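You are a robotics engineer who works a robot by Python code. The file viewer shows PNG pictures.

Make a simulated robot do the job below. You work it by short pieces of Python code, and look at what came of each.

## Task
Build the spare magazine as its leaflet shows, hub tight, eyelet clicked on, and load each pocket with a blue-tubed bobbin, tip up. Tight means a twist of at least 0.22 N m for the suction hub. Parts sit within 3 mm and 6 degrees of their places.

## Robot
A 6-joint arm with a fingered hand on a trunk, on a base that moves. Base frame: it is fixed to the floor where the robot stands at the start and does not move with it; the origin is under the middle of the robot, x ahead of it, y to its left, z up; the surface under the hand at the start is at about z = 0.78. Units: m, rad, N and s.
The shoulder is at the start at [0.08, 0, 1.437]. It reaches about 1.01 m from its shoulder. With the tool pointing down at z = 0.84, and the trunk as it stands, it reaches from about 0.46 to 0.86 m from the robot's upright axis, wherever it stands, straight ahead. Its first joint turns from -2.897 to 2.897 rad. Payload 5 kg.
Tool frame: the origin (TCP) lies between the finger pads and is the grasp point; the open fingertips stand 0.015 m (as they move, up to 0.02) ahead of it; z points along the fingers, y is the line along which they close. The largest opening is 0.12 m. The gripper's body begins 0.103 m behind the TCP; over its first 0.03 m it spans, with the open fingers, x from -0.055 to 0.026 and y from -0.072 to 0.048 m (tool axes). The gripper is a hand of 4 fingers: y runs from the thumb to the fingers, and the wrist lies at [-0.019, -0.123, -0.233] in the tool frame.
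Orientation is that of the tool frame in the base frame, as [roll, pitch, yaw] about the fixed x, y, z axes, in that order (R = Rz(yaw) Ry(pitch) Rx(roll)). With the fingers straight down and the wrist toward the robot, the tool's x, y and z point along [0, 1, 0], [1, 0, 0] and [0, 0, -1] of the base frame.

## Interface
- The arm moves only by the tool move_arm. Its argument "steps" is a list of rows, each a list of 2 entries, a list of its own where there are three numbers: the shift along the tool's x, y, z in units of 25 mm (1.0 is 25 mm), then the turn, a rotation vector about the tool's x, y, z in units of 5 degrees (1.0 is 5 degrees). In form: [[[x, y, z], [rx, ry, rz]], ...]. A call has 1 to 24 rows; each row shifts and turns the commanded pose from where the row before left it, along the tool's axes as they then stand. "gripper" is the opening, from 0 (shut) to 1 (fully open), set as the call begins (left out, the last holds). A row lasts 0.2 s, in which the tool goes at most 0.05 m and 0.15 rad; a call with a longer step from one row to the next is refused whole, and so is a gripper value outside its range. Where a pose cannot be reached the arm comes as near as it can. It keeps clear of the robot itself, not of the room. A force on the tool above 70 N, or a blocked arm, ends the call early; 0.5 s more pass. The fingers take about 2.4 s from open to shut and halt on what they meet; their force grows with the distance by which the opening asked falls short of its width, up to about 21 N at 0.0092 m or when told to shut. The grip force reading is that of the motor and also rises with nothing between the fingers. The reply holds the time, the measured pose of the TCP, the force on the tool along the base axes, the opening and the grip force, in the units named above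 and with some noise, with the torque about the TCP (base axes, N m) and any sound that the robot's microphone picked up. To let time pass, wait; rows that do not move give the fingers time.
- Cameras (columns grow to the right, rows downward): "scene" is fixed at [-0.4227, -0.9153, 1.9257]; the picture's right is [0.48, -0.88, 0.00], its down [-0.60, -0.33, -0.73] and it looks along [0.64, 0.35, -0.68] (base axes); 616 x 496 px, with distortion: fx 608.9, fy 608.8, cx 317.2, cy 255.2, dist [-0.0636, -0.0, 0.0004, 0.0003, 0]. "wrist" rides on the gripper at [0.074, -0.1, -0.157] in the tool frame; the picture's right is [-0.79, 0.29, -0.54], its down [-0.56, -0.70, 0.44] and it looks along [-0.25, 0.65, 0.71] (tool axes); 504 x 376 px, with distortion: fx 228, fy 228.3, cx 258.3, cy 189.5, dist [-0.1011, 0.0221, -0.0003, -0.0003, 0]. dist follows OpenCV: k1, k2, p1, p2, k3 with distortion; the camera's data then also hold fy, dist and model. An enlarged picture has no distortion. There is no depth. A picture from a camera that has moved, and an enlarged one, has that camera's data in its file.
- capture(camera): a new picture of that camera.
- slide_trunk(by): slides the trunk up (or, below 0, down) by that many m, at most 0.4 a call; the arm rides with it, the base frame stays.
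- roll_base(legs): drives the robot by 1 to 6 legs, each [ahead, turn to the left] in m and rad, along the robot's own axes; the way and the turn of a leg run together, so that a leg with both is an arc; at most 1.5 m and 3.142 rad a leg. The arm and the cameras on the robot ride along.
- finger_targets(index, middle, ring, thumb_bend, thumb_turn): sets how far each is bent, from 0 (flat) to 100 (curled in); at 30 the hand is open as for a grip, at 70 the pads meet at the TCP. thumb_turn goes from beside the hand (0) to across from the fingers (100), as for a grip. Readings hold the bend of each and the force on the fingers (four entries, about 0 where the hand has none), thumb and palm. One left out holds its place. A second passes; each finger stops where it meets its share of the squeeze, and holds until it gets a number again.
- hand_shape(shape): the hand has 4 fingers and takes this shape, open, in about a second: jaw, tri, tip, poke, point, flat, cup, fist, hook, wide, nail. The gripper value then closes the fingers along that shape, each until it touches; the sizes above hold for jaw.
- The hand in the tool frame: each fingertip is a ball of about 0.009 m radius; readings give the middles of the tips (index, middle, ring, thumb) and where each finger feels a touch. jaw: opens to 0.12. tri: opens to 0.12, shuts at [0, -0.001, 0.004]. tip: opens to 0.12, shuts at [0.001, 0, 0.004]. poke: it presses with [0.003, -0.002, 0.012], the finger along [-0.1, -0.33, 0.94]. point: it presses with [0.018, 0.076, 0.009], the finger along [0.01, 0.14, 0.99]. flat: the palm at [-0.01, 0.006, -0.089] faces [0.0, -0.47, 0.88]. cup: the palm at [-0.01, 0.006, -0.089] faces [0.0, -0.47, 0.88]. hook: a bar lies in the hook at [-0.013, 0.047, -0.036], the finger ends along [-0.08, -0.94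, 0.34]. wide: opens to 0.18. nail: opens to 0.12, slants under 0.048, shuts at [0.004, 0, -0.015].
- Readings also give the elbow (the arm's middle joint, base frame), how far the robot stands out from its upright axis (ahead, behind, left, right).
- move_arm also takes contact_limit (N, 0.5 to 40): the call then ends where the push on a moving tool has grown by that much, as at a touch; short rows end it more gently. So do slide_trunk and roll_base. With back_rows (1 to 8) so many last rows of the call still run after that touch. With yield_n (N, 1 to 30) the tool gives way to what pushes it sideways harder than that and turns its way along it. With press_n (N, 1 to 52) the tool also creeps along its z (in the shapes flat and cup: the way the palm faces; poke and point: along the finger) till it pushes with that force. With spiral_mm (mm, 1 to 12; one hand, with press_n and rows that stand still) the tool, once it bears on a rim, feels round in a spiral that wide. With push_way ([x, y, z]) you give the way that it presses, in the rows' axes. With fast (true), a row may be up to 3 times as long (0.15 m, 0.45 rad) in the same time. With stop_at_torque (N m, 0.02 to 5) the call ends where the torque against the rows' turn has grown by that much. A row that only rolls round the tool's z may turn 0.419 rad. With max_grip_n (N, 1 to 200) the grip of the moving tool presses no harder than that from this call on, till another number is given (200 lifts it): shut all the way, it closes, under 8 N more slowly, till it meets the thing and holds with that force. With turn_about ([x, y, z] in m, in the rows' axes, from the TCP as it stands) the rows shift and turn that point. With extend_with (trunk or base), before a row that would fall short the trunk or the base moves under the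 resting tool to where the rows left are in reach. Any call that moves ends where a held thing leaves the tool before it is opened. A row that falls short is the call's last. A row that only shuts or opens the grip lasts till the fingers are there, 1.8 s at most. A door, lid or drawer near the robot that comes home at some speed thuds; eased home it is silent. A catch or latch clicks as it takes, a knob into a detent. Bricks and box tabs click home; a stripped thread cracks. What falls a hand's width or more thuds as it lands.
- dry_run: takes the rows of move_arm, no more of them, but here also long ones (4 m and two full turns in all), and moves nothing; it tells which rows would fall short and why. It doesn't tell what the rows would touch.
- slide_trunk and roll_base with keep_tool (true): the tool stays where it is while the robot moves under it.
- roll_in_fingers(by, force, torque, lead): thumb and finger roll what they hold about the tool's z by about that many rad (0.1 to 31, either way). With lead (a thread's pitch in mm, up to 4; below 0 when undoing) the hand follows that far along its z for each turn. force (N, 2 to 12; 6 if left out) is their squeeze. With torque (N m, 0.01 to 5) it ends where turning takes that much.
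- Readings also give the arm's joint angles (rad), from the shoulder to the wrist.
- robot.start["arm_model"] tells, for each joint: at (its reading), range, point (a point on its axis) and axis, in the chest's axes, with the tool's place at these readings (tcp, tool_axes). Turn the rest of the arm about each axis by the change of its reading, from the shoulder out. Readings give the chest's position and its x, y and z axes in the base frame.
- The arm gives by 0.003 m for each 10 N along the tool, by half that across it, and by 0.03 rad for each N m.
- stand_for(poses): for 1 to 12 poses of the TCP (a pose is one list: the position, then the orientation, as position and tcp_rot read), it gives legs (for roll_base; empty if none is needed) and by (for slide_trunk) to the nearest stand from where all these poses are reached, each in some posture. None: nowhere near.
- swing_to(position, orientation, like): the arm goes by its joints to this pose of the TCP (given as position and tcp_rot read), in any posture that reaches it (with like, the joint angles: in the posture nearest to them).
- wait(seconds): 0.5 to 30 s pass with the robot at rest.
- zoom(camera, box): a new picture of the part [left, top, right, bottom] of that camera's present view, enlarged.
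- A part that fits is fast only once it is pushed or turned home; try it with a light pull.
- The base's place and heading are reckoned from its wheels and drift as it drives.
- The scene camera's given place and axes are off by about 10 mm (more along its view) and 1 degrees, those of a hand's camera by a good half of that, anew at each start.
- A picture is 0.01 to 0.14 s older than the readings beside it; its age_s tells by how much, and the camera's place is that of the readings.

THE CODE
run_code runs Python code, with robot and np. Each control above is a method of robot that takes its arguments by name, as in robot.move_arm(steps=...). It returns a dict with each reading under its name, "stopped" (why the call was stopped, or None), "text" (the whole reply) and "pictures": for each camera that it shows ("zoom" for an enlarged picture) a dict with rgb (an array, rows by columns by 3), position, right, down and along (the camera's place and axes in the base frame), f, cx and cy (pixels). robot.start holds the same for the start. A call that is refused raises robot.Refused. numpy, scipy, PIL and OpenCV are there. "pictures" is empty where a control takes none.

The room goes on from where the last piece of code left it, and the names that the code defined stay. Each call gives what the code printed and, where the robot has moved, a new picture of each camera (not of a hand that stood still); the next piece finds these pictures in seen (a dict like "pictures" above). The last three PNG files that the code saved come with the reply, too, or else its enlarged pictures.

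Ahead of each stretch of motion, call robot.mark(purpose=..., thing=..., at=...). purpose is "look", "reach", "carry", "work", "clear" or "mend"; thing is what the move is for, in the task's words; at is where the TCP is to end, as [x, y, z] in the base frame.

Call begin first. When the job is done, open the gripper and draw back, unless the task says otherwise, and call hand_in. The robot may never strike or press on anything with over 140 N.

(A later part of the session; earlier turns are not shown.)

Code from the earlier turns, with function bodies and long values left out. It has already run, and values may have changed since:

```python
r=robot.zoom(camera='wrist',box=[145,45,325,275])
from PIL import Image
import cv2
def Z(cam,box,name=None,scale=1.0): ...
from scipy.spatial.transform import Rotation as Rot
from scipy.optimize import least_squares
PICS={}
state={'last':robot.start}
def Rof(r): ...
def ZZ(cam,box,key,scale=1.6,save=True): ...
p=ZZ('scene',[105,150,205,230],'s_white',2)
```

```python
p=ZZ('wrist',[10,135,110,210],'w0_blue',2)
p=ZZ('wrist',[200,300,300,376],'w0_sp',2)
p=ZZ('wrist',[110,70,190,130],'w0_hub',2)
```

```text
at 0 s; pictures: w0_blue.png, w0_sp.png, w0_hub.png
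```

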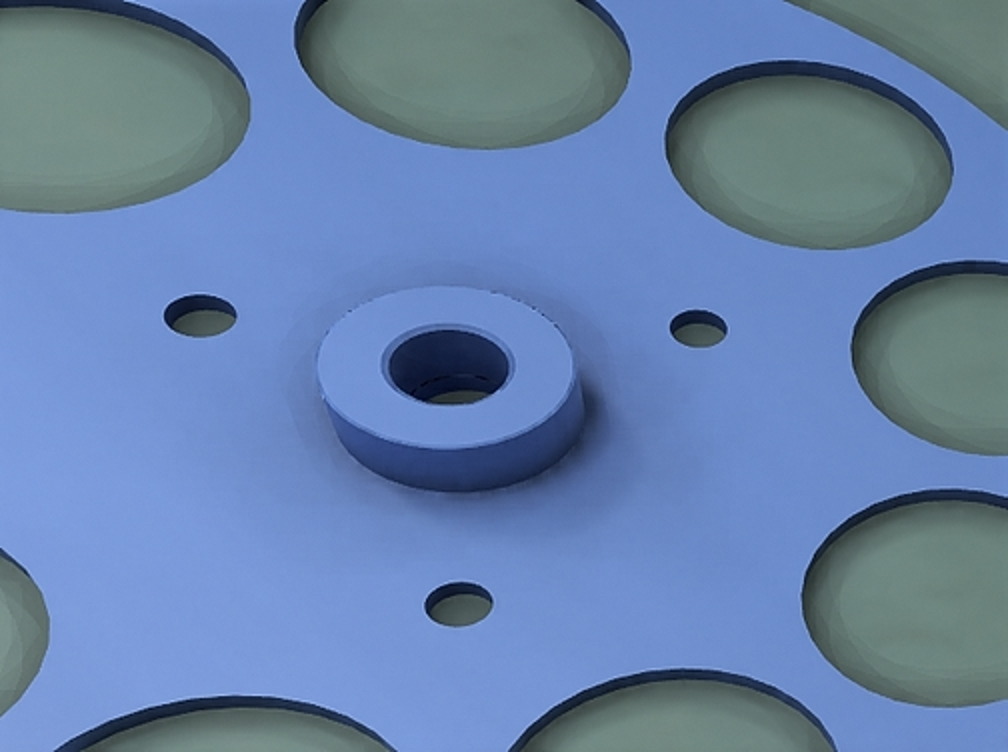

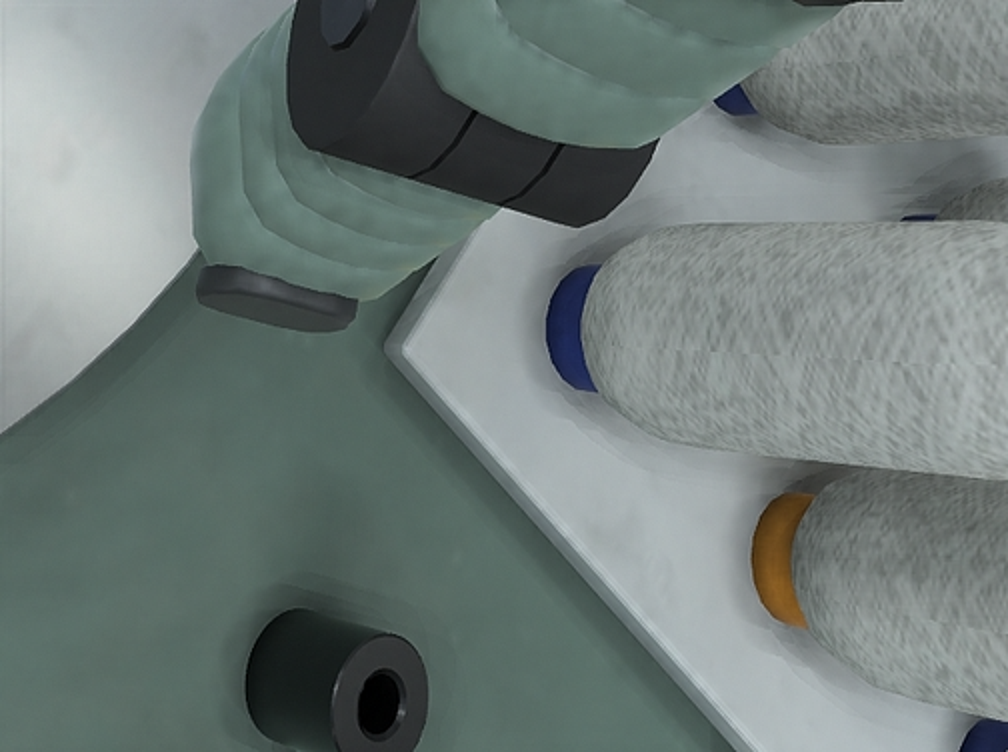

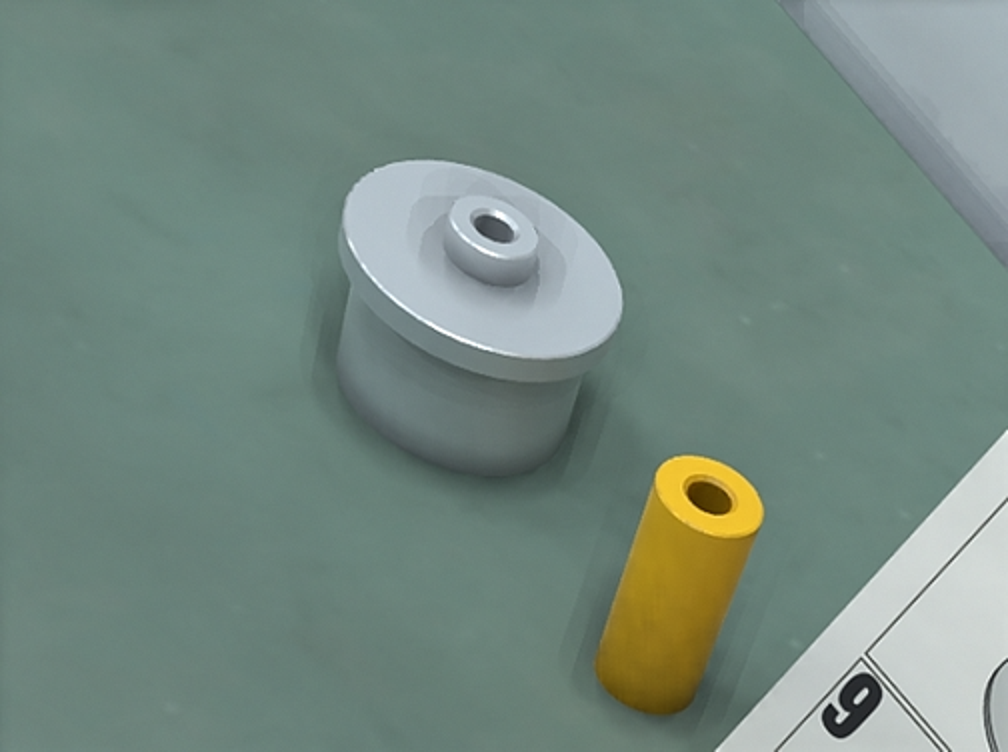

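```python
p=ZZ('wrist',[310,255,430,376],'w0_bob',2)
p=ZZ('scene',[345,210,495,330],'s_bob',2)
p=ZZ('scene',[230,135,330,215],'s_hand',2)
```

```text
at 0 s; pictures: w0_bob.png, s_bob.png, s_hand.png
```

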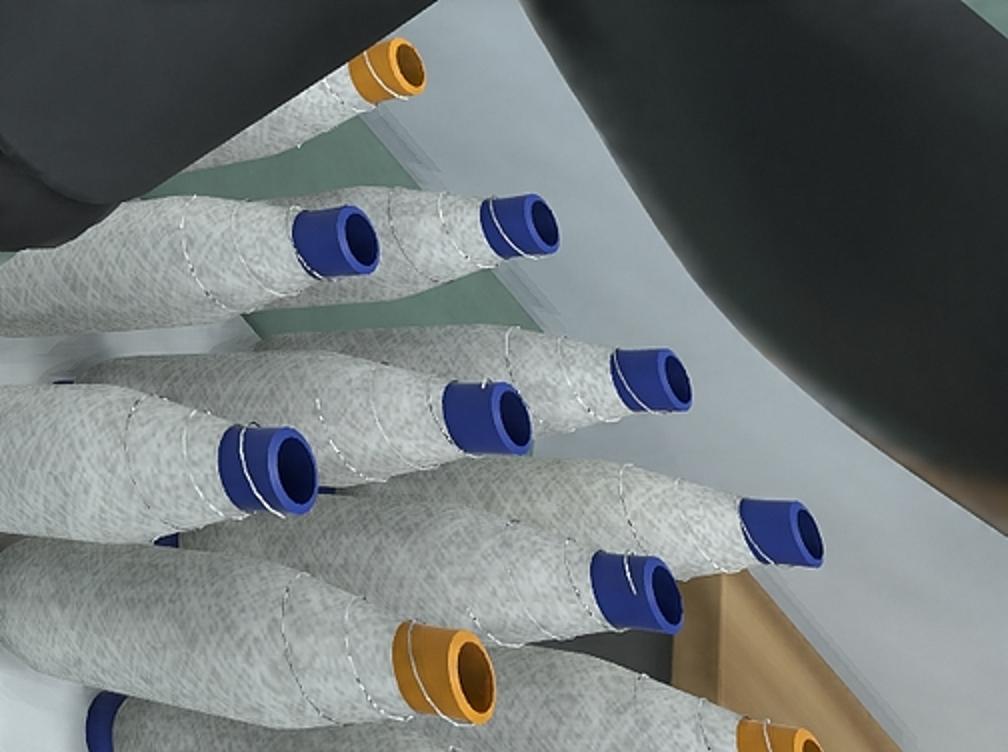

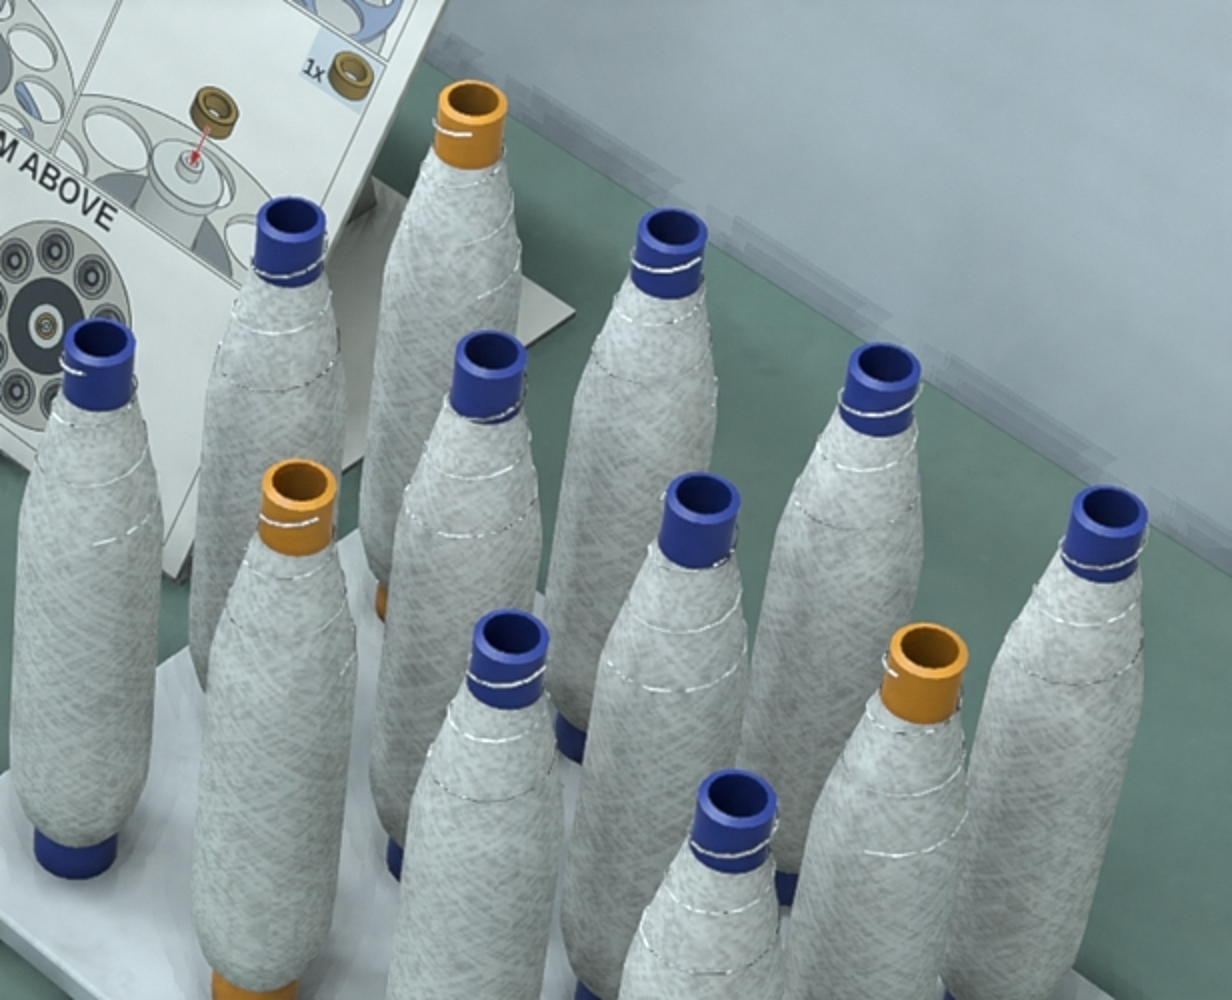

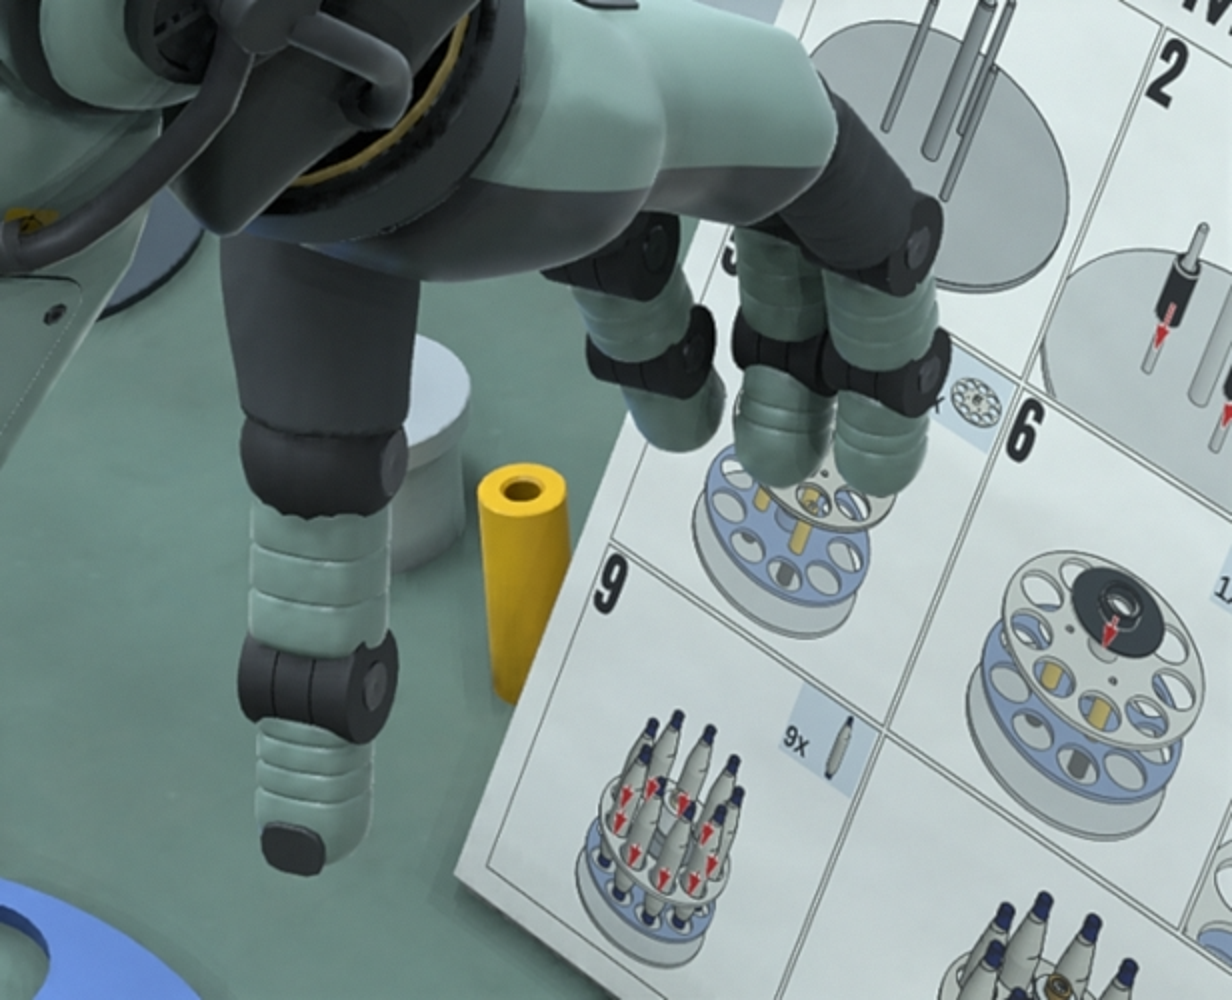

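```python
OBS=[]  # (pic, name, u, v, sigma_px_scaled)
def ob(pic,d,s=2.0):
    for k,(u,v) in d.items(): OBS.append((pic,k,u,v,s))
ob('s_base',dict(rA=(298,288),rB=(669,235),rC=(535,475),post=(490,186)))
ob('s_base',dict(rA0=(336,679),rB0=(689,627),rC0=(563,870)),3)
ob('w0_base',dict(rA=(351,197),rB=(791,110),rC=(668,554),post=(696,227)))
ob('w0_base',dict(rA0=(216,337),rC0=(474,622),post0=(433,398)),3)
ob('s_blue',dict(bh1=(722,437),bh2=(581,644),bc=(558,456)))
ob('w0_blue',dict(bh1=(698,328),bh2=(459,604),bh3=(200,315),bc=(448,365)))
ob('s_sp',dict(k1=(654,201),k2=(592,549),k3=(311,600),y1=(884,684),tray=(788,92)))
ob('w0_sp',dict(k1=(380,703),tray=(402,349)))
ob('s_hand',dict(y2=(522,489),L9=(611,540)))
ob('w0_hub',dict(y2=(709,496),L9=(864,655)))
ob('s_bob',dict(b00=(100,340),b01=(299,481),b02=(511,632),b03=(737,793),b10=(292,217),b11=(491,352),b12=(704,494),b13=(929,646),b20=(473,101),b21=(672,229),b22=(884,364),b23=(1108,508)))
ob('w0_bob',dict(b00=(293,470),b01=(474,676),b10=(359,240),b11=(511,417),b12=(664,594),b20=(408,66),b21=(541,224),b22=(676,379),b23=(807,533)))
ob('s_white',dict(wc=(608,414),wh1=(797,451),wh2=(542,578),wh3=(530,403)))
KNOWN=[] # (pic, world point, u, v, sigma)
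ft=np.array(robot.start['fingertips']); P0=np.array(robot.start['position']); R0=Rof(robot.start)
for f_,uv in zip(ft,[(680,405),(781,442),(880,449),(313,815)]):
    KNOWN.append(('s_hand',P0+R0@f_,uv[0],uv[1],10))
CAL={'scene':np.zeros(6),'wrist':np.zeros(6)}
def campose(p,cal=None):
    cal=cal or CAL
    c=cal[p['cam']]
    A=np.stack([p['right'],p['down'],p['along']],1)
    U,_,Vt=np.linalg.svd(A); A=U@Vt
    pos=p['position']+A@c[:3]
    A=A@Rot.from_rotvec(c[3:]).as_matrix()
    if 'dpose' in p and p['cam']=='wrist':
        d=p['dpose']; pos=pos+d[:3]; A=Rot.from_rotvec(d[3:]).as_matrix()@A
    return pos,A
def proj(p,X,cal=None):
    if isinstance(p,str): p=PICS[p]
    pos,A=campose(p,cal)
    q=(np.asarray(X)-pos)@A
    u=p['f']*q[...,0]/q[...,2]+p['cx']; v=p['f']*q[...,1]/q[...,2]+p['cy']
    s=p['scale']
    return np.stack([(u+.5)*s-.5,(v+.5)*s-.5],-1)
def ray(p,u,v,cal=None):
    if isinstance(p,str): p=PICS[p]
    pos,A=campose(p,cal); s=p['scale']
    u=(np.asarray(u,float)+.5)/s-.5; v=(np.asarray(v,float)+.5)/s-.5
    d=np.stack([(u-p['cx'])/p['f'],(v-p['cy'])/p['f'],np.ones_like(u)],-1)@A.T
    return pos,d
def onz(p,u,v,z,cal=None):
    pos,d=ray(p,u,v,cal)
    return pos+d*((z-pos[2])/d[...,2])[...,None]
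SAMEZ=[['rA','rB','rC'],['rA0','rB0','rC0','post0'],['bh1','bh2','bh3','wh1','wh2','wh3'],['bc','wc'],['k1','k2','k3'],['y1','y2'],['b%d%d'%(i,j) for i in range(3) for j in range(4)]]
SAMEXY=[('rA','rA0'),('rB','rB0'),('rC','rC0'),('post','post0')]
PT={}
ZFIX=[]
def BA(verbose=True):
    names=sorted({o[1] for o in OBS})
    idx={n:i for i,n in enumerate(names)}
    X0=[]
    for n in names:
        if n in PT: X0.append(PT[n])
        else:
            o=[o for o in OBS if o[1]==n][0]; X0.append(onz(o[0],o[2],o[3],0.83))
    x0=np.r_[CAL['scene'],CAL['wrist'],np.ravel(X0)]
    def res(x,split=False):
        cal={'scene':x[:6],'wrist':x[6:12]}; X=x[12:].reshape(-1,3)
        r=[]
        for pic,n,u,v,s in OBS: r+=list((proj(pic,X[idx[n]],cal)-[u,v])/s)
        for pic,W,u,v,s in KNOWN: r+=list((proj(pic,W,cal)-[u,v])/s)
        for g in SAMEZ:
            g=[n for n in g if n in idx]
            z=X[[idx[n] for n in g],2]; r+=list((z-z.mean())/0.0003)
        for a,b in SAMEXY:
            if a in idx and b in idx: r+=list((X[idx[a],:2]-X[idx[b],:2])/0.0003)
        for n,z,s in ZFIX: r.append((X[idx[n],2]-z)/s)
        r+=list(x[:6]/[.008,.008,.015,.012,.012,.012])+list(x[6:12]/[.004,.004,.007,.007,.007,.007])
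        return np.array(r)
    s=least_squares(res,x0,x_scale=0.01)
    CAL['scene']=s.x[:6]; CAL['wrist']=s.x[6:12]
    cov=np.linalg.inv(s.jac.T@s.jac); sd=np.sqrt(np.diag(cov))
    for n in names: PT[n]=s.x[12:].reshape(-1,3)[idx[n]]
    if verbose:
        print('cost',s.cost,'n',len(s.fun)); print(CAL, sd[:12])
        for n in names: print(n,PT[n],sd[12:].reshape(-1,3)[idx[n]])
        rr=s.fun[:2*(len(OBS)+len(KNOWN))].reshape(-1,2)
        for o,r_ in zip(OBS+KNOWN,rr):
            if np.abs(r_).max()>1.5: print('res',o[0],o[1],r_)
BA()
```

```text
cost 3.777795954946282 n 174
{'scene': array([-0.0018,  0.0039,  0.0052, -0.0029, -0.0095,  0.0037]), 'wrist': array([ 0.0009, -0.0014, -0.0014,  0.0019,  0.0053, -0.001 ])} [0.0053 0.0039 0.0122 0.0026 0.0035 0.0036 0.0027 0.0027 0.0037 0.0033 0.0026 0.0036]
L9 [ 0.784  -0.1022  0.8668] [0.0057 0.0041 0.0052]
b00 [ 0.4827 -0.4998  0.9999] [0.0038 0.0025 0.0039]
b01 [ 0.4584 -0.5707  1.0001] [0.0039 0.0029 0.0039]
b02 [ 0.4344 -0.6412  1.    ] [0.004  0.0034 0.0039]
b03 [ 0.4101 -0.7119  1.    ] [0.0042 0.0039 0.0039]
b10 [ 0.5534 -0.5246  1.    ] [0.0042 0.0026 0.0039]
b11 [ 0.5292 -0.595   0.9999] [0.0042 0.003  0.0039]
b12 [ 0.505 -0.666  1.   ] [0.0043 0.0035 0.0039]
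b13 [ 0.4808 -0.7365  1.    ] [0.0044 0.0041 0.0039]
b20 [ 0.6241 -0.5489  1.    ] [0.0046 0.0028 0.0039]
b21 [ 0.5995 -0.6194  0.9999] [0.0046 0.0032 0.0039]
b22 [ 0.5754 -0.6902  1.    ] [0.0047 0.0037 0.0039]
b23 [ 0.551  -0.7606  1.    ] [0.0047 0.0043 0.0039]
bc [0.5586 0.0096 0.8053] [0.0041 0.0047 0.0055]
bh1 [ 0.6003 -0.0044  0.7855] [0.0043 0.0046 0.0056]
bh2 [ 0.5255 -0.019   0.7854] [0.0039 0.0044 0.0056]
bh3 [0.5504 0.0529 0.7854] [0.0041 0.0051 0.0056]
k1 [ 0.4033 -0.4566  0.8179] [0.0036 0.0024 0.0052]
k2 [ 0.324  -0.487   0.8179] [0.0037 0.0026 0.0052]
k3 [ 0.2889 -0.4475  0.8179] [0.0036 0.0026 0.0052]
post [ 0.5048 -0.2675  0.9645] [0.0037 0.0026 0.0041]
post0 [ 0.5048 -0.2674  0.8159] [0.0037 0.0026 0.0052]
rA [ 0.4967 -0.2242  0.9262] [0.0036 0.0028 0.0043]
rA0 [ 0.4966 -0.2242  0.8159] [0.0036 0.0028 0.0052]
rB [ 0.5466 -0.2817  0.9262] [0.0039 0.0025 0.0043]
rB0 [ 0.5466 -0.2816  0.8159] [0.0039 0.0026 0.0052]
rC [ 0.472  -0.296   0.9262] [0.0036 0.0024 0.0043]
rC0 [ 0.472  -0.2961  0.8159] [0.0036 0.0025 0.0052]
tray [ 0.4629 -0.4543  0.7889] [0.0038 0.0024 0.0054]
wc [0.6503 0.2749 0.8053] [0.0052 0.0073 0.0055]
wh1 [0.6803 0.2426 0.7854] [0.0052 0.0069 0.0056]
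wh2 [0.6077 0.2651 0.7854] [0.0048 0.0071 0.0056]
wh3 [0.6635 0.317  0.7854] [0.0052 0.0076 0.0056]
y1 [ 0.3078 -0.5557  0.8399] [0.0041 0.003  0.0058]
y2 [ 0.8222 -0.0511  0.8399] [0.0062 0.0046 0.0057]
at 0 s; pictures: none, as the robot has not moved
```

```python
AM=robot.start['arm_model']
q0=np.array(AM['at']); JR=np.array(AM['range']); JP=np.array(AM['point']); JA=np.array(AM['axis'])
TC0=np.array(AM['tcp']); TR0=np.array(AM['tool_axes']).T
U,_,Vt=np.linalg.svd(TR0); TR0=U@Vt
CH=np.array(robot.start['chest position'])
ACT=[0,1,3,4,5,6]
def rotm(a,t):
    a=a/np.linalg.norm(a); K=np.array([[0,-a[2],a[1]],[a[2],0,-a[0]],[-a[1],a[0],0]])
    return np.eye(3)+np.sin(t)*K+(1-np.cos(t))*K@K
def FK(q,ch=None):
    ch=CH if ch is None else ch
    R=np.eye(3); t=np.zeros(3); pts=[]; axs=[]
    for i in ACT:
        pts.append(R@JP[i]+t+ch); axs.append(R@JA[i])
        Ri=rotm(JA[i],q[i]-q0[i]); ti=JP[i]-Ri@JP[i]
        t=R@ti+t; R=R@Ri
    return R@TC0+t+ch,R@TR0,np.array(pts),np.array(axs)
def IK(p,R,qs,ch=None,it=60):
    q=np.array(qs,float)
    for _ in range(it):
        pp,RR,pts,axs=FK(q,ch)
        e=np.r_[p-pp,0.3*Rot.from_matrix(R@RR.T).as_rotvec()]
        if np.linalg.norm(e)<1e-5: break
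        J=np.r_[np.cross(axs,pp-pts).T,0.3*axs.T]
        dq=J.T@np.linalg.solve(J@J.T+1e-4*np.eye(6),e)
        m=np.abs(dq).max()
        if m>0.3: dq*=0.3/m
        q[ACT]+=dq
    return q,np.linalg.norm(e)
def margin(q): return np.minimum(q-JR[:,0],JR[:,1]-q)[ACT].min()
def Rdown(h,tilt=0,side=0):
    # h: heading (deg) of tool y; tilt: about tool x (deg); side: about tool y
    h=np.radians(h)
    R=np.array([[-np.sin(h),np.cos(h),0],[np.cos(h),np.sin(h),0],[0,0,-1.]]).T
    return R@rotm(np.array([1.,0,0]),np.radians(tilt))@rotm(np.array([0,1.,0]),np.radians(side))
print(Rdown(0), FK(q0)[0])
def scan(p,ch=None,hs=range(-150,151,15)):
    p=np.array(p); az=np.degrees(np.arctan2(p[1],p[0]-0.08))
    q,e=IK(p,Rdown(az),np.array([-np.radians(az),0.5,0,1.8,0,-1.8,0]),ch)
    out={}
    for sgn in (1,-1):
        qq=q.copy()
        for d in range(0,181,5):
            h=round(az/5)*5+sgn*d
            qq,e=IK(p,Rdown(h),qq,ch)
            out[h]=(qq.copy(),e)
    ok=[h for h in sorted(out) if out[h][1]<1e-3 and margin(out[h][0])>0.02]
    segs=[]
    for h in ok:
        if segs and h-segs[-1][1]==5: segs[-1][1]=h
        else: segs.append([h,h])
    return segs,out
p=ZZ('scene',[370,390,450,460],'s_eye',2)
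p=ZZ('scene',[170,110,230,160],'s_y3',2)
p=ZZ('wrist',[75,25,140,80],'w0_cov',2)
for n,p in dict(rA=[.4967,-.2242,.86],rAh=[.4967,-.2242,1.0],rB=[.5466,-.2817,.86],rBh=[.5466,-.2817,1.0],rC=[.472,-.296,.86],rCh=[.472,-.296,1.0],k1=[.403,-.457,.81],k3=[.289,-.4475,.81],y2=[.822,-.051,.83],wc=[.65,.275,.8],bc=[.559,.01,.8],b23=[.551,-.76,.98],b23h=[.551,-.76,1.22],bobh=[.505,-.267,1.16]).items():
    print(n,scan(p)[0],scan(p,CH+[0,0,.12])[0],scan(p,CH+[0,0,-.12])[0])
```

```text
[[ 0.  1.  0.]
 [ 1.  0.  0.]
 [ 0.  0. -1.]] [ 0.4898 -0.279   1.1025]
rA [[-125, 75]] [[-190, 120]] [[-95, 40]]
rAh [[-90, 35]] [[-120, 70]] []
rB [[-145, 135]] [[-145, 65]] [[-105, 50]]
rBh [[-100, 45]] [[-135, 95]] [[-55, 5]]
rC [[-135, 70]] [[-185, 90]] [[-105, 35]]
rCh [[-100, 30]] [[-130, 65]] []
k1 [[-190, 60]] [[-140, 15]] [[-145, 50]]
k3 [[-185, 95]] [[-180, 35]] [[-145, 20]]
y2 [[-50, 25]] [] [[-80, 55]]
wc [[-65, 100]] [[-20, 50]] [[-95, 130]]
bc [[-120, 150]] [[-120, 105]] [[-80, 85]]
b23 [] [] []
b23h [] [] []
bobh [] [[-85, 25]] []
at 0 s; pictures: s_eye.png, s_y3.png, w0_cov.png
```

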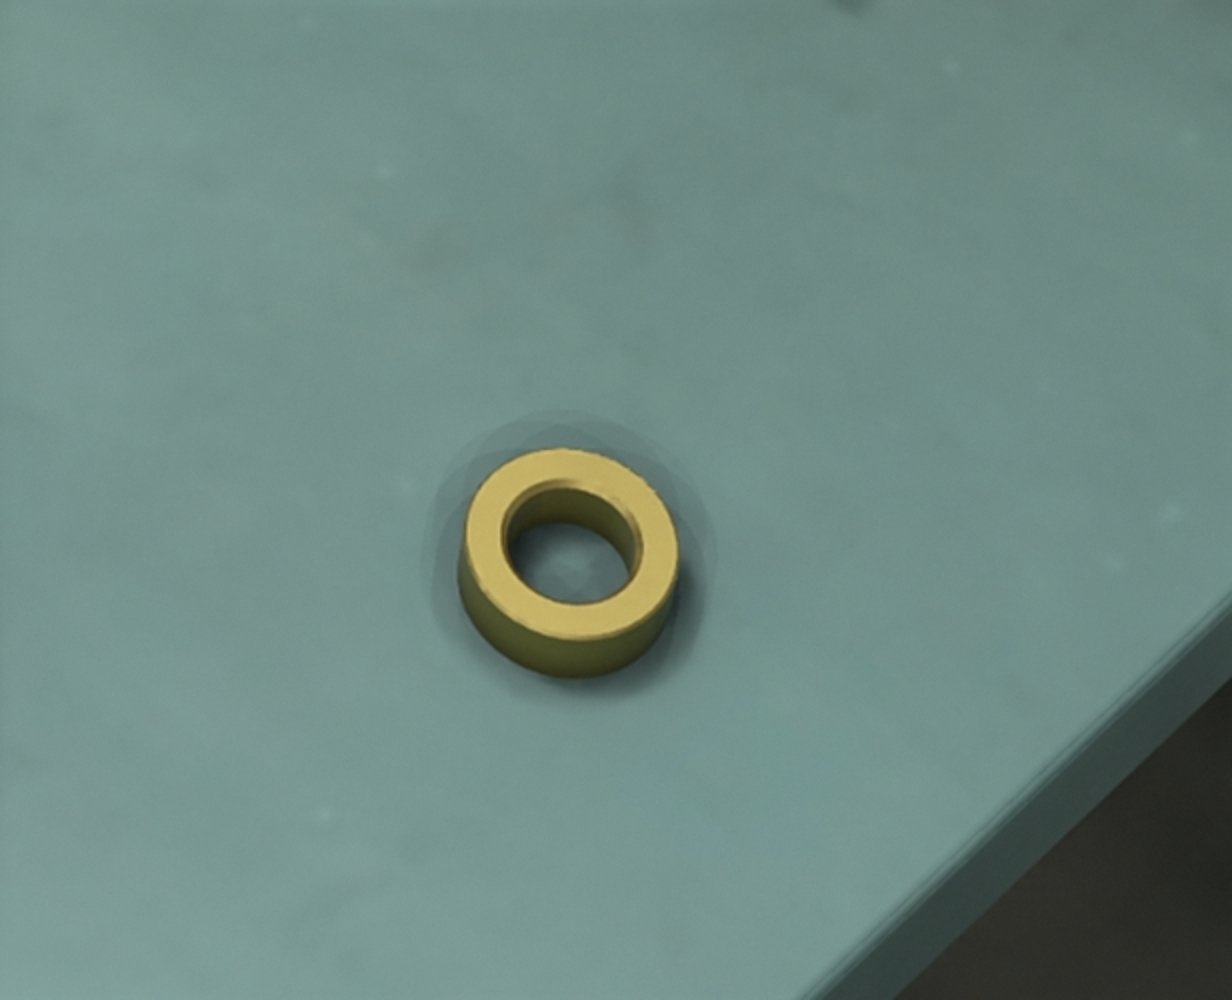

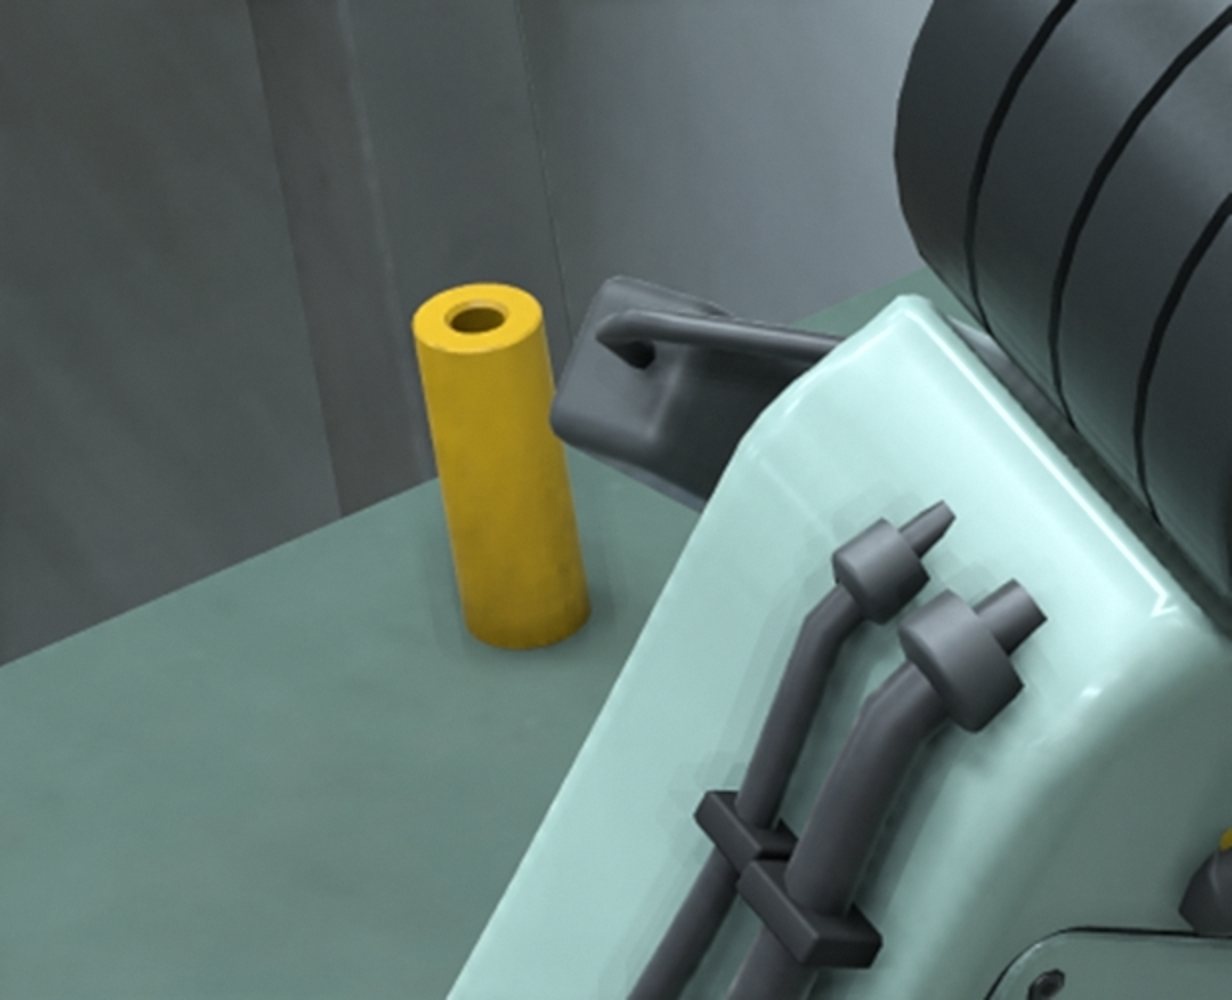

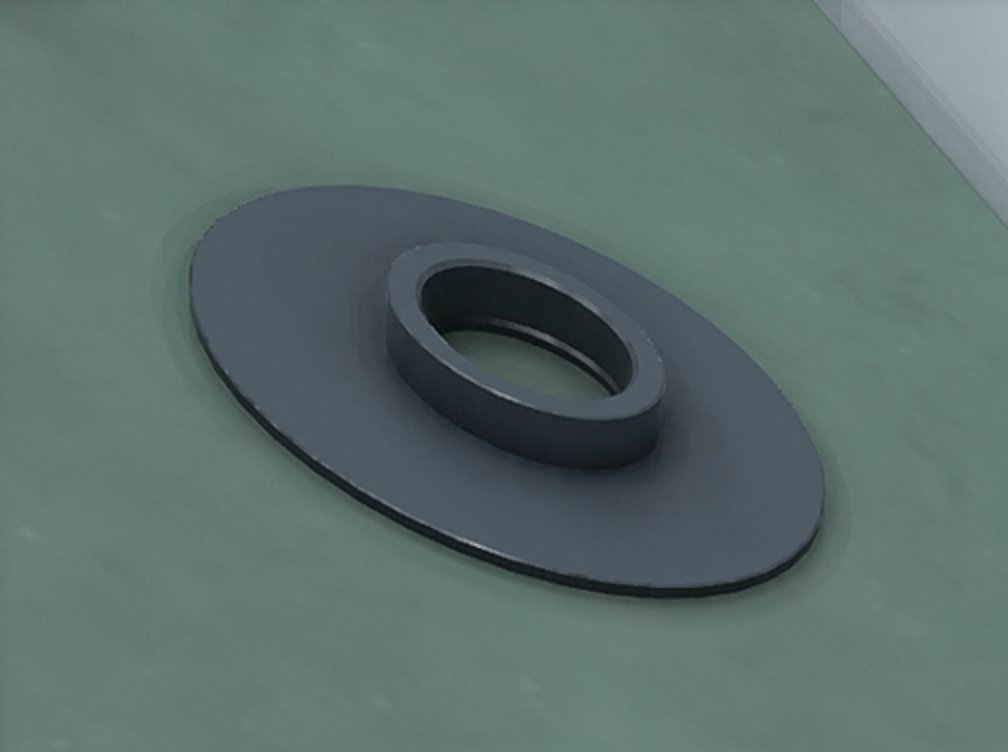

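```python
def circ(pic,pts,z):
    pts=np.array(pts,float); X=onz(pic,pts[:,0],pts[:,1],z)[:,:2]
    A=np.c_[2*X,np.ones(len(X))]; s=np.linalg.lstsq(A,(X**2).sum(1),rcond=None)[0]
    c=s[:2]; r=np.sqrt(s[2]+c@c)
    return c,round(2*r,4),round(np.std(np.linalg.norm(X-c,axis=1)-r),5)
def height(pic,base,uv):
    # z at which the ray uv passes closest to the vertical through base
    pos,d=ray(pic,uv[0],uv[1]); t=(np.array(base[:2])-pos[:2])@d[:2]/(d[:2]@d[:2]); return pos[2]+t*d[2]
print('y3',onz('s_y3',478,318,0.84))
c=circ('s_eye',[(458,580),(470,622),(510,662),(580,678),(640,660),(672,615)],0.78); print('eye bottom',c); z=height('s_eye',c[0],(572,544)); print(z)
print('eye top',circ('s_eye',[(465,540),(565,448),(678,548),(580,640),(495,605),(655,490)],z),circ('s_eye',[(509,540),(570,487),(637,548),(577,604)],z),circ('s_eye',[(501,540),(570,479),(643,545)],z))
c=circ('w0_cov',[(191,270),(340,185),(824,490),(670,588),(440,525),(560,228),(760,365),(255,400)],0.783); print('cover',c); z=height('w0_cov',c[0],(526,330)); print(z)
print(circ('w0_cov',[(387,285),(460,243),(664,380),(600,419),(480,385),(580,275)],z),circ('w0_cov',[(421,297),(475,265),(632,365),(590,398),(500,378),(570,288)],z))
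c=circ('w0_hub',[(337,365),(360,418),(420,460),(495,477),(550,458),(572,420)],0.78); print('hub',c)
z=height('w0_hub',c[0],(483,260)); print(z, circ('w0_hub',[(343,215),(420,160),(622,300),(545,358),(420,320),(540,195)],z))
z=height('w0_hub',c[0],(493,227)); print(z, circ('w0_hub',[(449,213),(475,195),(537,240),(510,259),(470,246),(515,207)],z))
print('blue',circ('s_blue',[(650,172),(900,212),(1126,480),(1090,620),(700,883),(480,910),(200,850)],0.7854))
print('pocket',circ('s_blue',[(840,430),(970,347),(1072,410),(945,495)],0.7854),circ('s_blue',[(618,765),(760,671),(861,740),(725,835)],0.7854),circ('s_blue',[(329,808),(470,712),(574,780),(430,879)],0.7854))
print('wpocket',circ('s_white',[(439,292),(560,222),(648,270),(525,342)],0.7854),circ('s_white',[(224,395),(350,321),(438,370),(310,445)],0.7854))
print('boss',circ('w0_blue',[(318,365),(445,286),(574,365),(450,448)],0.8053),'bore',circ('w0_blue',[(389,366),(448,329),(508,366),(449,405)],0.8053),'hole',circ('w0_blue',[(425,605),(459,582),(493,603),(459,627)],0.7854))
print('k',circ('s_sp',[(534,549),(592,502),(651,549),(592,597)],0.818),circ('s_sp',[(569,550),(592,531),(615,550),(592,569)],0.817),circ('s_sp',[(562,549),(592,524),(622,549)],0.818))
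print('rod',circ('w0_base',[(668,531),(690,555),(668,579),(683,538)],0.9245),circ('w0_base',[(656,554),(668,541),(680,554),(668,567)],0.9262))
print('post',circ('w0_base',[(663,227),(696,192),(728,227),(696,264)],0.9645),circ('w0_base',[(395,400),(410,370),(410,430),(435,437)],0.816))
print('base',circ('s_base',[(580,320),(900,390),(1145,720),(1100,900),(200,402),(20,528)],0.816))
ps=dict(robot.start['pictures']['scene']); 
def undist(p,uv):
    K=np.array([[p['f'],0,p['cx']],[0,p['fy'],p['cy']],[0,0,1]])
    return cv2.undistortPoints(np.array(uv,float).reshape(-1,1,2),K,np.array(p['dist']),P=K).reshape(-1,2)
ps['cam']='scene'; ps['scale']=1; PICS['s0']=ps
uv=undist(ps,[(565,326),(391,489),(170,271),(100,174),(267,206),(348,270)]); print(onz('s0',uv[:,0],uv[:,1],0.78))
```

```text
y3 [0.9307 0.3344 0.84  ]
eye bottom (array([ 0.2498, -0.7404]), np.float64(0.0323), np.float64(0.00016))
0.7905588003113233
eye top (array([ 0.2499, -0.7402]), np.float64(0.0318), np.float64(0.00012)) (array([ 0.2497, -0.7406]), np.float64(0.0191), np.float64(0.00014)) (array([ 0.2501, -0.7402]), np.float64(0.021), np.float64(0.0))
cover (array([0.9295, 0.1911]), np.float64(0.1198), np.float64(0.00079))
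0.7960297271029175
(array([0.93  , 0.1917]), np.float64(0.0525), np.float64(0.00067)) (array([0.9297, 0.1916]), np.float64(0.0403), np.float64(0.00078))
hub (array([0.8612, 0.0226]), np.float64(0.0491), np.float64(0.00054))
0.8197194411070169 (array([0.8619, 0.0232]), np.float64(0.056), np.float64(9e-05))
0.8292974293530211 (array([0.8611, 0.023 ]), np.float64(0.0181), np.float64(0.0003))
blue (array([0.559 , 0.0099]), np.float64(0.2603), np.float64(0.00062))
pocket (array([ 0.6318, -0.0492]), np.float64(0.0543), np.float64(0.00015)) (array([ 0.5131, -0.0722]), np.float64(0.0543), np.float64(2e-05)) (array([ 0.4708, -0.0238]), np.float64(0.0544), np.float64(8e-05))
wpocket (array([0.707 , 0.3498]), np.float64(0.0543), np.float64(0.0)) (array([0.6458, 0.3687]), np.float64(0.0544), np.float64(5e-05))
boss (array([0.5586, 0.0094]), np.float64(0.0373), np.float64(0.00014)) bore (array([0.5583, 0.0093]), np.float64(0.0174), np.float64(0.0001)) hole (array([ 0.5255, -0.0191]), np.float64(0.0099), np.float64(3e-05))
k (array([ 0.324 , -0.4871]), np.float64(0.0218), np.float64(0.0001)) (array([ 0.3244, -0.4868]), np.float64(0.0086), np.float64(8e-05)) (array([ 0.3242, -0.4869]), np.float64(0.0111), np.float64(0.0))
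rod (array([ 0.4724, -0.2966]), np.float64(0.007), np.float64(8e-05)) (array([ 0.4721, -0.296 ]), np.float64(0.0039), np.float64(3e-05))
post (array([ 0.5047, -0.2675]), np.float64(0.0106), np.float64(0.00015)) (array([ 0.505 , -0.2675]), np.float64(0.0152), np.float64(7e-05))
base (array([ 0.5043, -0.2682]), np.float64(0.2592), np.float64(0.00039))
[[ 0.6991 -0.9683  0.78  ]
 [ 0.1173 -0.7646  0.78  ]
 [ 0.3871  0.0019  0.78  ]
 [ 0.6278  0.4903  0.78  ]
 [ 0.7452 -0.0772  0.78  ]
 [ 0.6186 -0.4138  0.78  ]]
at 0 s; pictures: none, as the robot has not moved
```

```python
def keep(r):
    state['last']=r; return r
def brief(r):
    ks=['stopped','position','tcp_rot','contact_force','wrist_torque','gripper_width','grasp_force','finger forces','fingertips','joint angles']
    print({k:r.get(k) for k in ks})
    extra=[k for k in r if k not in robot.start and k!='pictures']
    if extra: print({k:r[k] for k in extra})
robot.mark(purpose='reach',thing='black spacer',at=[0.4033,-0.4566,0.813])
r=keep(robot.hand_shape(shape='tri')); print(r['text'])
p=ZZ('scene',[230,125,330,215],'s_hand2',1.6)
```

```text
time_s: 0.9
position: [0.4911, -0.2783, 1.1028]
tcp_rot: [3.138, 0.001, 1.57]
contact_force: [0.0, 0.8, 0.1]
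wrist_torque: [0.02, -0.01, 0.01]
gripper_width: 0.1182
grasp_force: 0.0
shape: tri
bend: [31.0, 30.0, 94.0, 30.0, 97.0]
finger forces: [0.0, 0.0, 0.1, 0.1, 0.1, 0.1]
fingertips: [[0.0111, 0.0685, 0.0044], [-0.0105, 0.0693, 0.005], [-0.033, -0.0081, -0.0629], [0.0004, -0.0699, 0.0014]]
joint angles: [0.805, 0.391, 0.0, 2.159, 0.501, -2.011, -0.463]
elbow: [0.2106, -0.1362, 1.0743]
trunk travel left (down, up): [-0.716, 0.124]
robot x, y, heading: [-0.0019, 0.0051, 0.003]
stands out: [0.582, 0.296, 0.338, 0.351]
chest position: [-0.0004, -0.0007, 1.4363]
chest axes: [[1.0, 0.0, 0.0], [0.0, 1.0, 0.0001], [0.0, -0.0001, 1.0]]
at 1 s; pictures: scene, wrist, s_hand2.png
```

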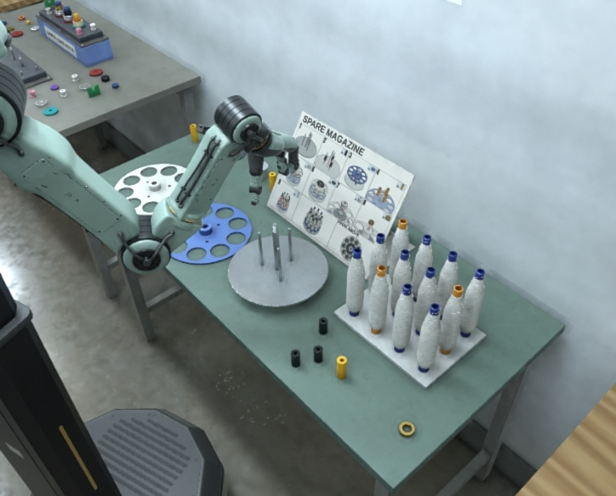

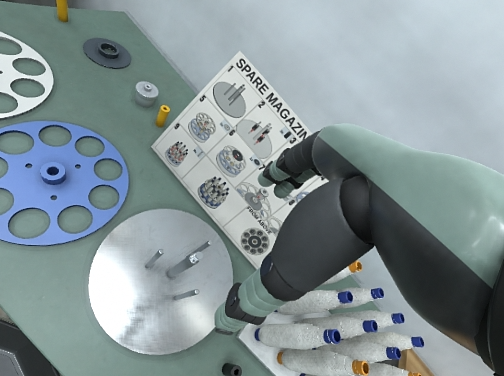

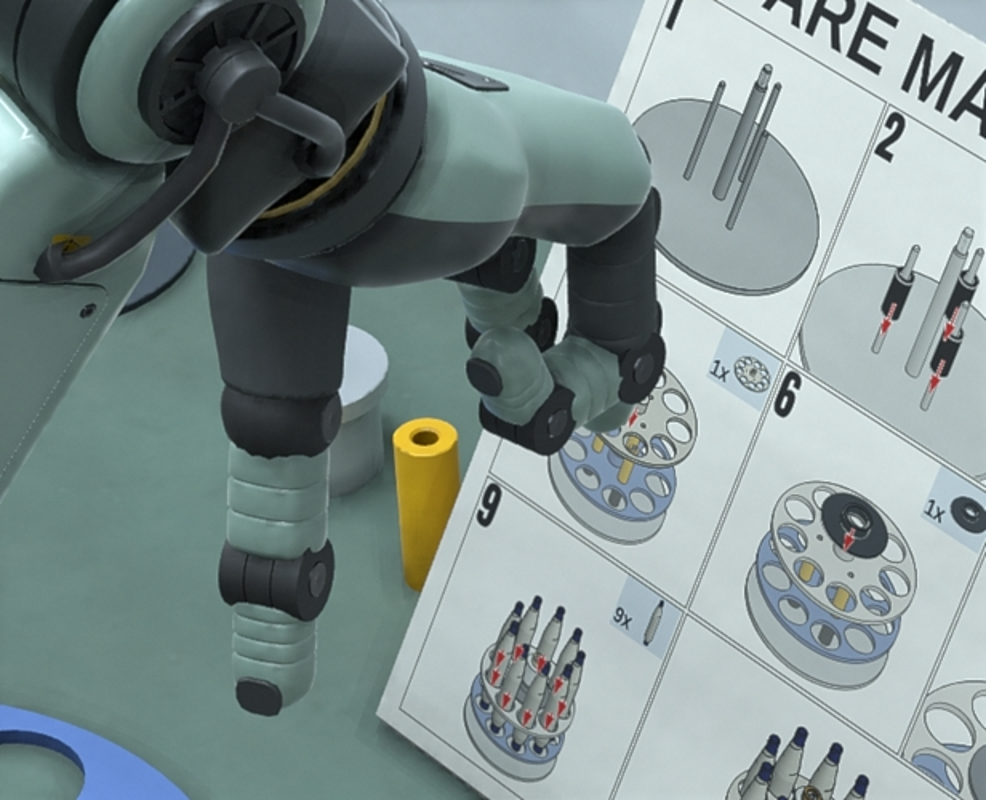

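```python
from scipy.spatial.transform import Slerp
CMD={'p':np.array(state['last']['position']),'R':Rof(state['last'])}
def sync():
    CMD['p']=np.array(state['last']['position']); CMD['R']=Rof(state['last'])
def heading(R): return np.degrees(np.arctan2(R[1,1],R[0,1]))
def plan(wps,v=0.04,w=0.12,blend=0.04,ease=2.5,start=None,vend=None):
    """wps: list of (pos, R or heading). Returns list of poses, one a row, corners rounded."""
    p0,R0_=start if start else (CMD['p'],CMD['R'])
    P=[np.array(p0,float)]; Rs=[R0_]
    for p,h in wps:
        P.append(np.array(p,float)); Rs.append(Rs[-1] if h is None else (Rdown(h) if np.isscalar(h) else h))
    # dense polyline, parameter in rows
    T=[0]
    for i in range(1,len(P)):
        a=np.linalg.norm(Rot.from_matrix(Rs[i]@Rs[i-1].T).as_rotvec())
        T.append(T[-1]+max(np.linalg.norm(P[i]-P[i-1])/v,a/w,1e-3))
    T=np.array(T); P=np.array(P)
    tt=np.linspace(0,T[-1],600)
    X=np.stack([np.interp(tt,T,P[:,k]) for k in range(3)],1)
    for i in range(1,len(P)-1):
        d=min(blend/v,(T[i]-T[i-1])/2,(T[i+1]-T[i])/2)
        m=(tt>T[i]-d)&(tt<T[i]+d); s=((tt[m]-T[i]+d)/(2*d))[:,None]
        a=np.array([np.interp(T[i]-d,T,P[:,k]) for k in range(3)]); b=np.array([np.interp(T[i]+d,T,P[:,k]) for k in range(3)])
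        X[m]=(1-s)**2*a+2*s*(1-s)*P[i]+s**2*b
    sl=Slerp(T,Rot.from_matrix(np.array(Rs)))
    n=max(1,int(np.ceil(T[-1]+ease)))
    k=np.arange(n)+.5
    sp=np.minimum(1,np.minimum(k,n-k)/max(ease,1e-6)) if ease>0 else np.ones(n)
    ts=np.minimum(np.cumsum(sp)/sp.sum()*T[-1],T[-1])
    return [(np.array([np.interp(t,tt,X[:,k]) for k in range(3)]),sl(t).as_matrix()) for t in ts]
def torows(poses,start=None):
    p,R=start if start else (CMD['p'],CMD['R']); rows=[]
    for pn,Rn in poses:
        rows.append([list(map(float,R.T@(pn-p)/0.025)),list(map(float,Rot.from_matrix(R.T@Rn).as_rotvec()/np.radians(5)))]); p,R=pn,Rn
    return rows
DRIFT={'on':False}
def chest(r=None):
    r=r or state['last']; return np.array(r['chest position']),np.array(r['chest axes']).T
def check(poses,dz=0,q=None,verbose=True):
    c,A=chest(); c=c+[0,0,dz]
    q=np.array(state['last']['joint angles'] if q is None else q); worst=9; emax=0; dq=0; el=[]
    for p,R in poses:
        qn,e=IK(A.T@(p-c),A.T@R,q,np.zeros(3)); dq=max(dq,np.abs(qn-q).max()); q=qn
        worst=min(worst,margin(q)); emax=max(emax,e); el.append(A@FK(q,np.zeros(3))[2][2]+c)
    el=np.array(el)
    if verbose: print('rows',len(poses),'margin %.2f err %.4f dq %.2f'%(worst,emax,dq),'elbow low',el[el[:,2].argmin()],'q end',q)
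    return worst,emax,q
LOG=[]
def run(poses,hold=0,quiet=False,**kw):
    poses=list(poses)+[poses[-1] if poses else (CMD['p'],CMD['R'])]*hold
    nch=int(np.ceil(len(poses)/24)); sz=int(np.ceil(len(poses)/nch))
    for i in range(0,len(poses),sz):
        ch=poses[i:i+sz]
        r=keep(robot.move_arm(steps=torows(ch),**kw)); LOG.append({k:v for k,v in r.items() if k!='pictures'})
        if r['stopped'] or 'press_n' in kw or 'yield_n' in kw:
            sync()
            if r['stopped']: print('STOPPED:',r['stopped']); break
        else: CMD['p'],CMD['R']=ch[-1]
    if not quiet: rep(r)
    return r
def rep(r):
    e=np.array(r['position'])-CMD['p']; a=Rot.from_matrix(Rof(r)@CMD['R'].T).as_rotvec()
    print('t',r['time_s'],'pos',r['position'],'h %.1f'%heading(Rof(r)),'err mm',np.round(e*1e3,1),'rot mrad',np.round(a*1e3,1),'F',r['contact_force'],'T',r['wrist_torque'],'w',r['gripper_width'],'gf',r['grasp_force'],'ff',r['finger forces'])
    extra=[k for k in r if k not in robot.start and k!='pictures']
    if extra: print('  ',{k:r[k] for k in extra})
def go(wps,hold=0,v=0.04,w=0.12,blend=0.04,ease=2.5,quiet=False,**kw):
    poses=plan(wps,v,w,blend,ease)
    m,e,_=check(poses,verbose=False)
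    if e>2e-3 or m<-0.01:
        check(poses); raise RuntimeError('path not reachable')
    return run(poses,hold,quiet,**kw)
for dz in (0,0.04,0.08,0.12):
    print(dz,{n:scan(p,CH+[0,0,dz])[0] for n,p in dict(rA=[.4967,-.2242,.99],rB=[.5466,-.2817,1.0],rC=[.472,-.296,1.0],k1=[.403,-.457,.813],k2=[.324,-.487,.813],k3=[.289,-.4475,.813],y1=[.308,-.556,.83],bc=[.559,.01,.8],mag=[.505,-.267,1.0]).items()})
```

```text
0 {'rA': [[-90, 40]], 'rB': [[-100, 45]], 'rC': [[-100, 30]], 'k1': [[-190, 60]], 'k2': [[-210, 65]], 'k3': [[-185, 85]], 'y1': [[-185, 30]], 'bc': [[-120, 150]], 'mag': [[-95, 35]]}
0.04 {'rA': [[-100, 50]], 'rB': [[-110, 55]], 'rC': [[-110, 40]], 'k1': [[-175, 45]], 'k2': [[-190, 45]], 'k3': [[-230, 95]], 'y1': [[-170, 20]], 'bc': [[-160, 170]], 'mag': [[-105, 45]]}
0.08 {'rA': [[-110, 60]], 'rB': [[-120, 70]], 'rC': [[-120, 50]], 'k1': [[-160, 30]], 'k2': [[-175, 30]], 'k3': [[-205, 60]], 'y1': [[-160, 5]], 'bc': [[-140, 125]], 'mag': [[-115, 60]]}
0.12 {'rA': [[-120, 70]], 'rB': [[-135, 95]], 'rC': [[-130, 65]], 'k1': [[-140, 15]], 'k2': [[-155, 10]], 'k3': [[-185, 35]], 'y1': [[-145, -10]], 'bc': [[-120, 105]], 'mag': [[-125, 70]]}
at 1 s; pictures: none, as the robot has not moved
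```

```python
k1=PT['k1']
robot.mark(purpose='reach',thing='black spacer',at=[k1[0],k1[1],0.813])
r=go([([0.395,-0.41,1.04],-70),([k1[0],k1[1],0.93],-95),([k1[0],k1[1],0.86],-95)],gripper=0.42)
print(r['text'])
```

```text
t 5.2 pos [0.4024, -0.4566, 0.8589] h -94.9 err mm [-0.9  0.  -1.1] rot mrad [-2.2  4.2  1.3] F [0.4, 0.7, -0.1] T [0.03, -0.02, 0.0] w 0.0513 gf 0.1 ff [0.0, 0.1, 0.1, 0.1, 0.0, 0.0]
   {"joints allow a turn about the tool's z of": [1.92, -3.142]}
time_s: 5.2
position: [0.4024, -0.4566, 0.8589]
tcp_rot: [3.139, 0.004, -0.086]
contact_force: [0.4, 0.7, -0.1]
wrist_torque: [0.03, -0.02, 0.0]
gripper_width: 0.0513
grasp_force: 0.1
shape: tri
bend: [53.0, 53.0, 95.0, 53.0, 100.0]
finger forces: [0.0, 0.1, 0.1, 0.1, 0.0, 0.0]
fingertips: [[0.0112, 0.0342, 0.005], [-0.0121, 0.0335, 0.0044], [-0.0328, -0.008, -0.0644], [0.0004, -0.0352, 0.0029]]
joint angles: [0.812, 0.199, 0.0, 1.625, -0.48, -1.384, 0.826]
elbow: [0.1631, -0.0883, 1.0468]
joints allow a turn about the tool's z of: [1.92, -3.142]
trunk travel left (down, up): [-0.716, 0.124]
robot x, y, heading: [-0.0019, 0.0051, 0.003]
stands out: [0.504, 0.296, 0.338, 0.534]
chest position: [-0.0004, -0.0006, 1.4363]
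chest axes: [[1.0, 0.0, 0.0], [0.0, 1.0, 0.0001], [0.0, -0.0001, 1.0]]
at 5 s; pictures: scene, wrist
```

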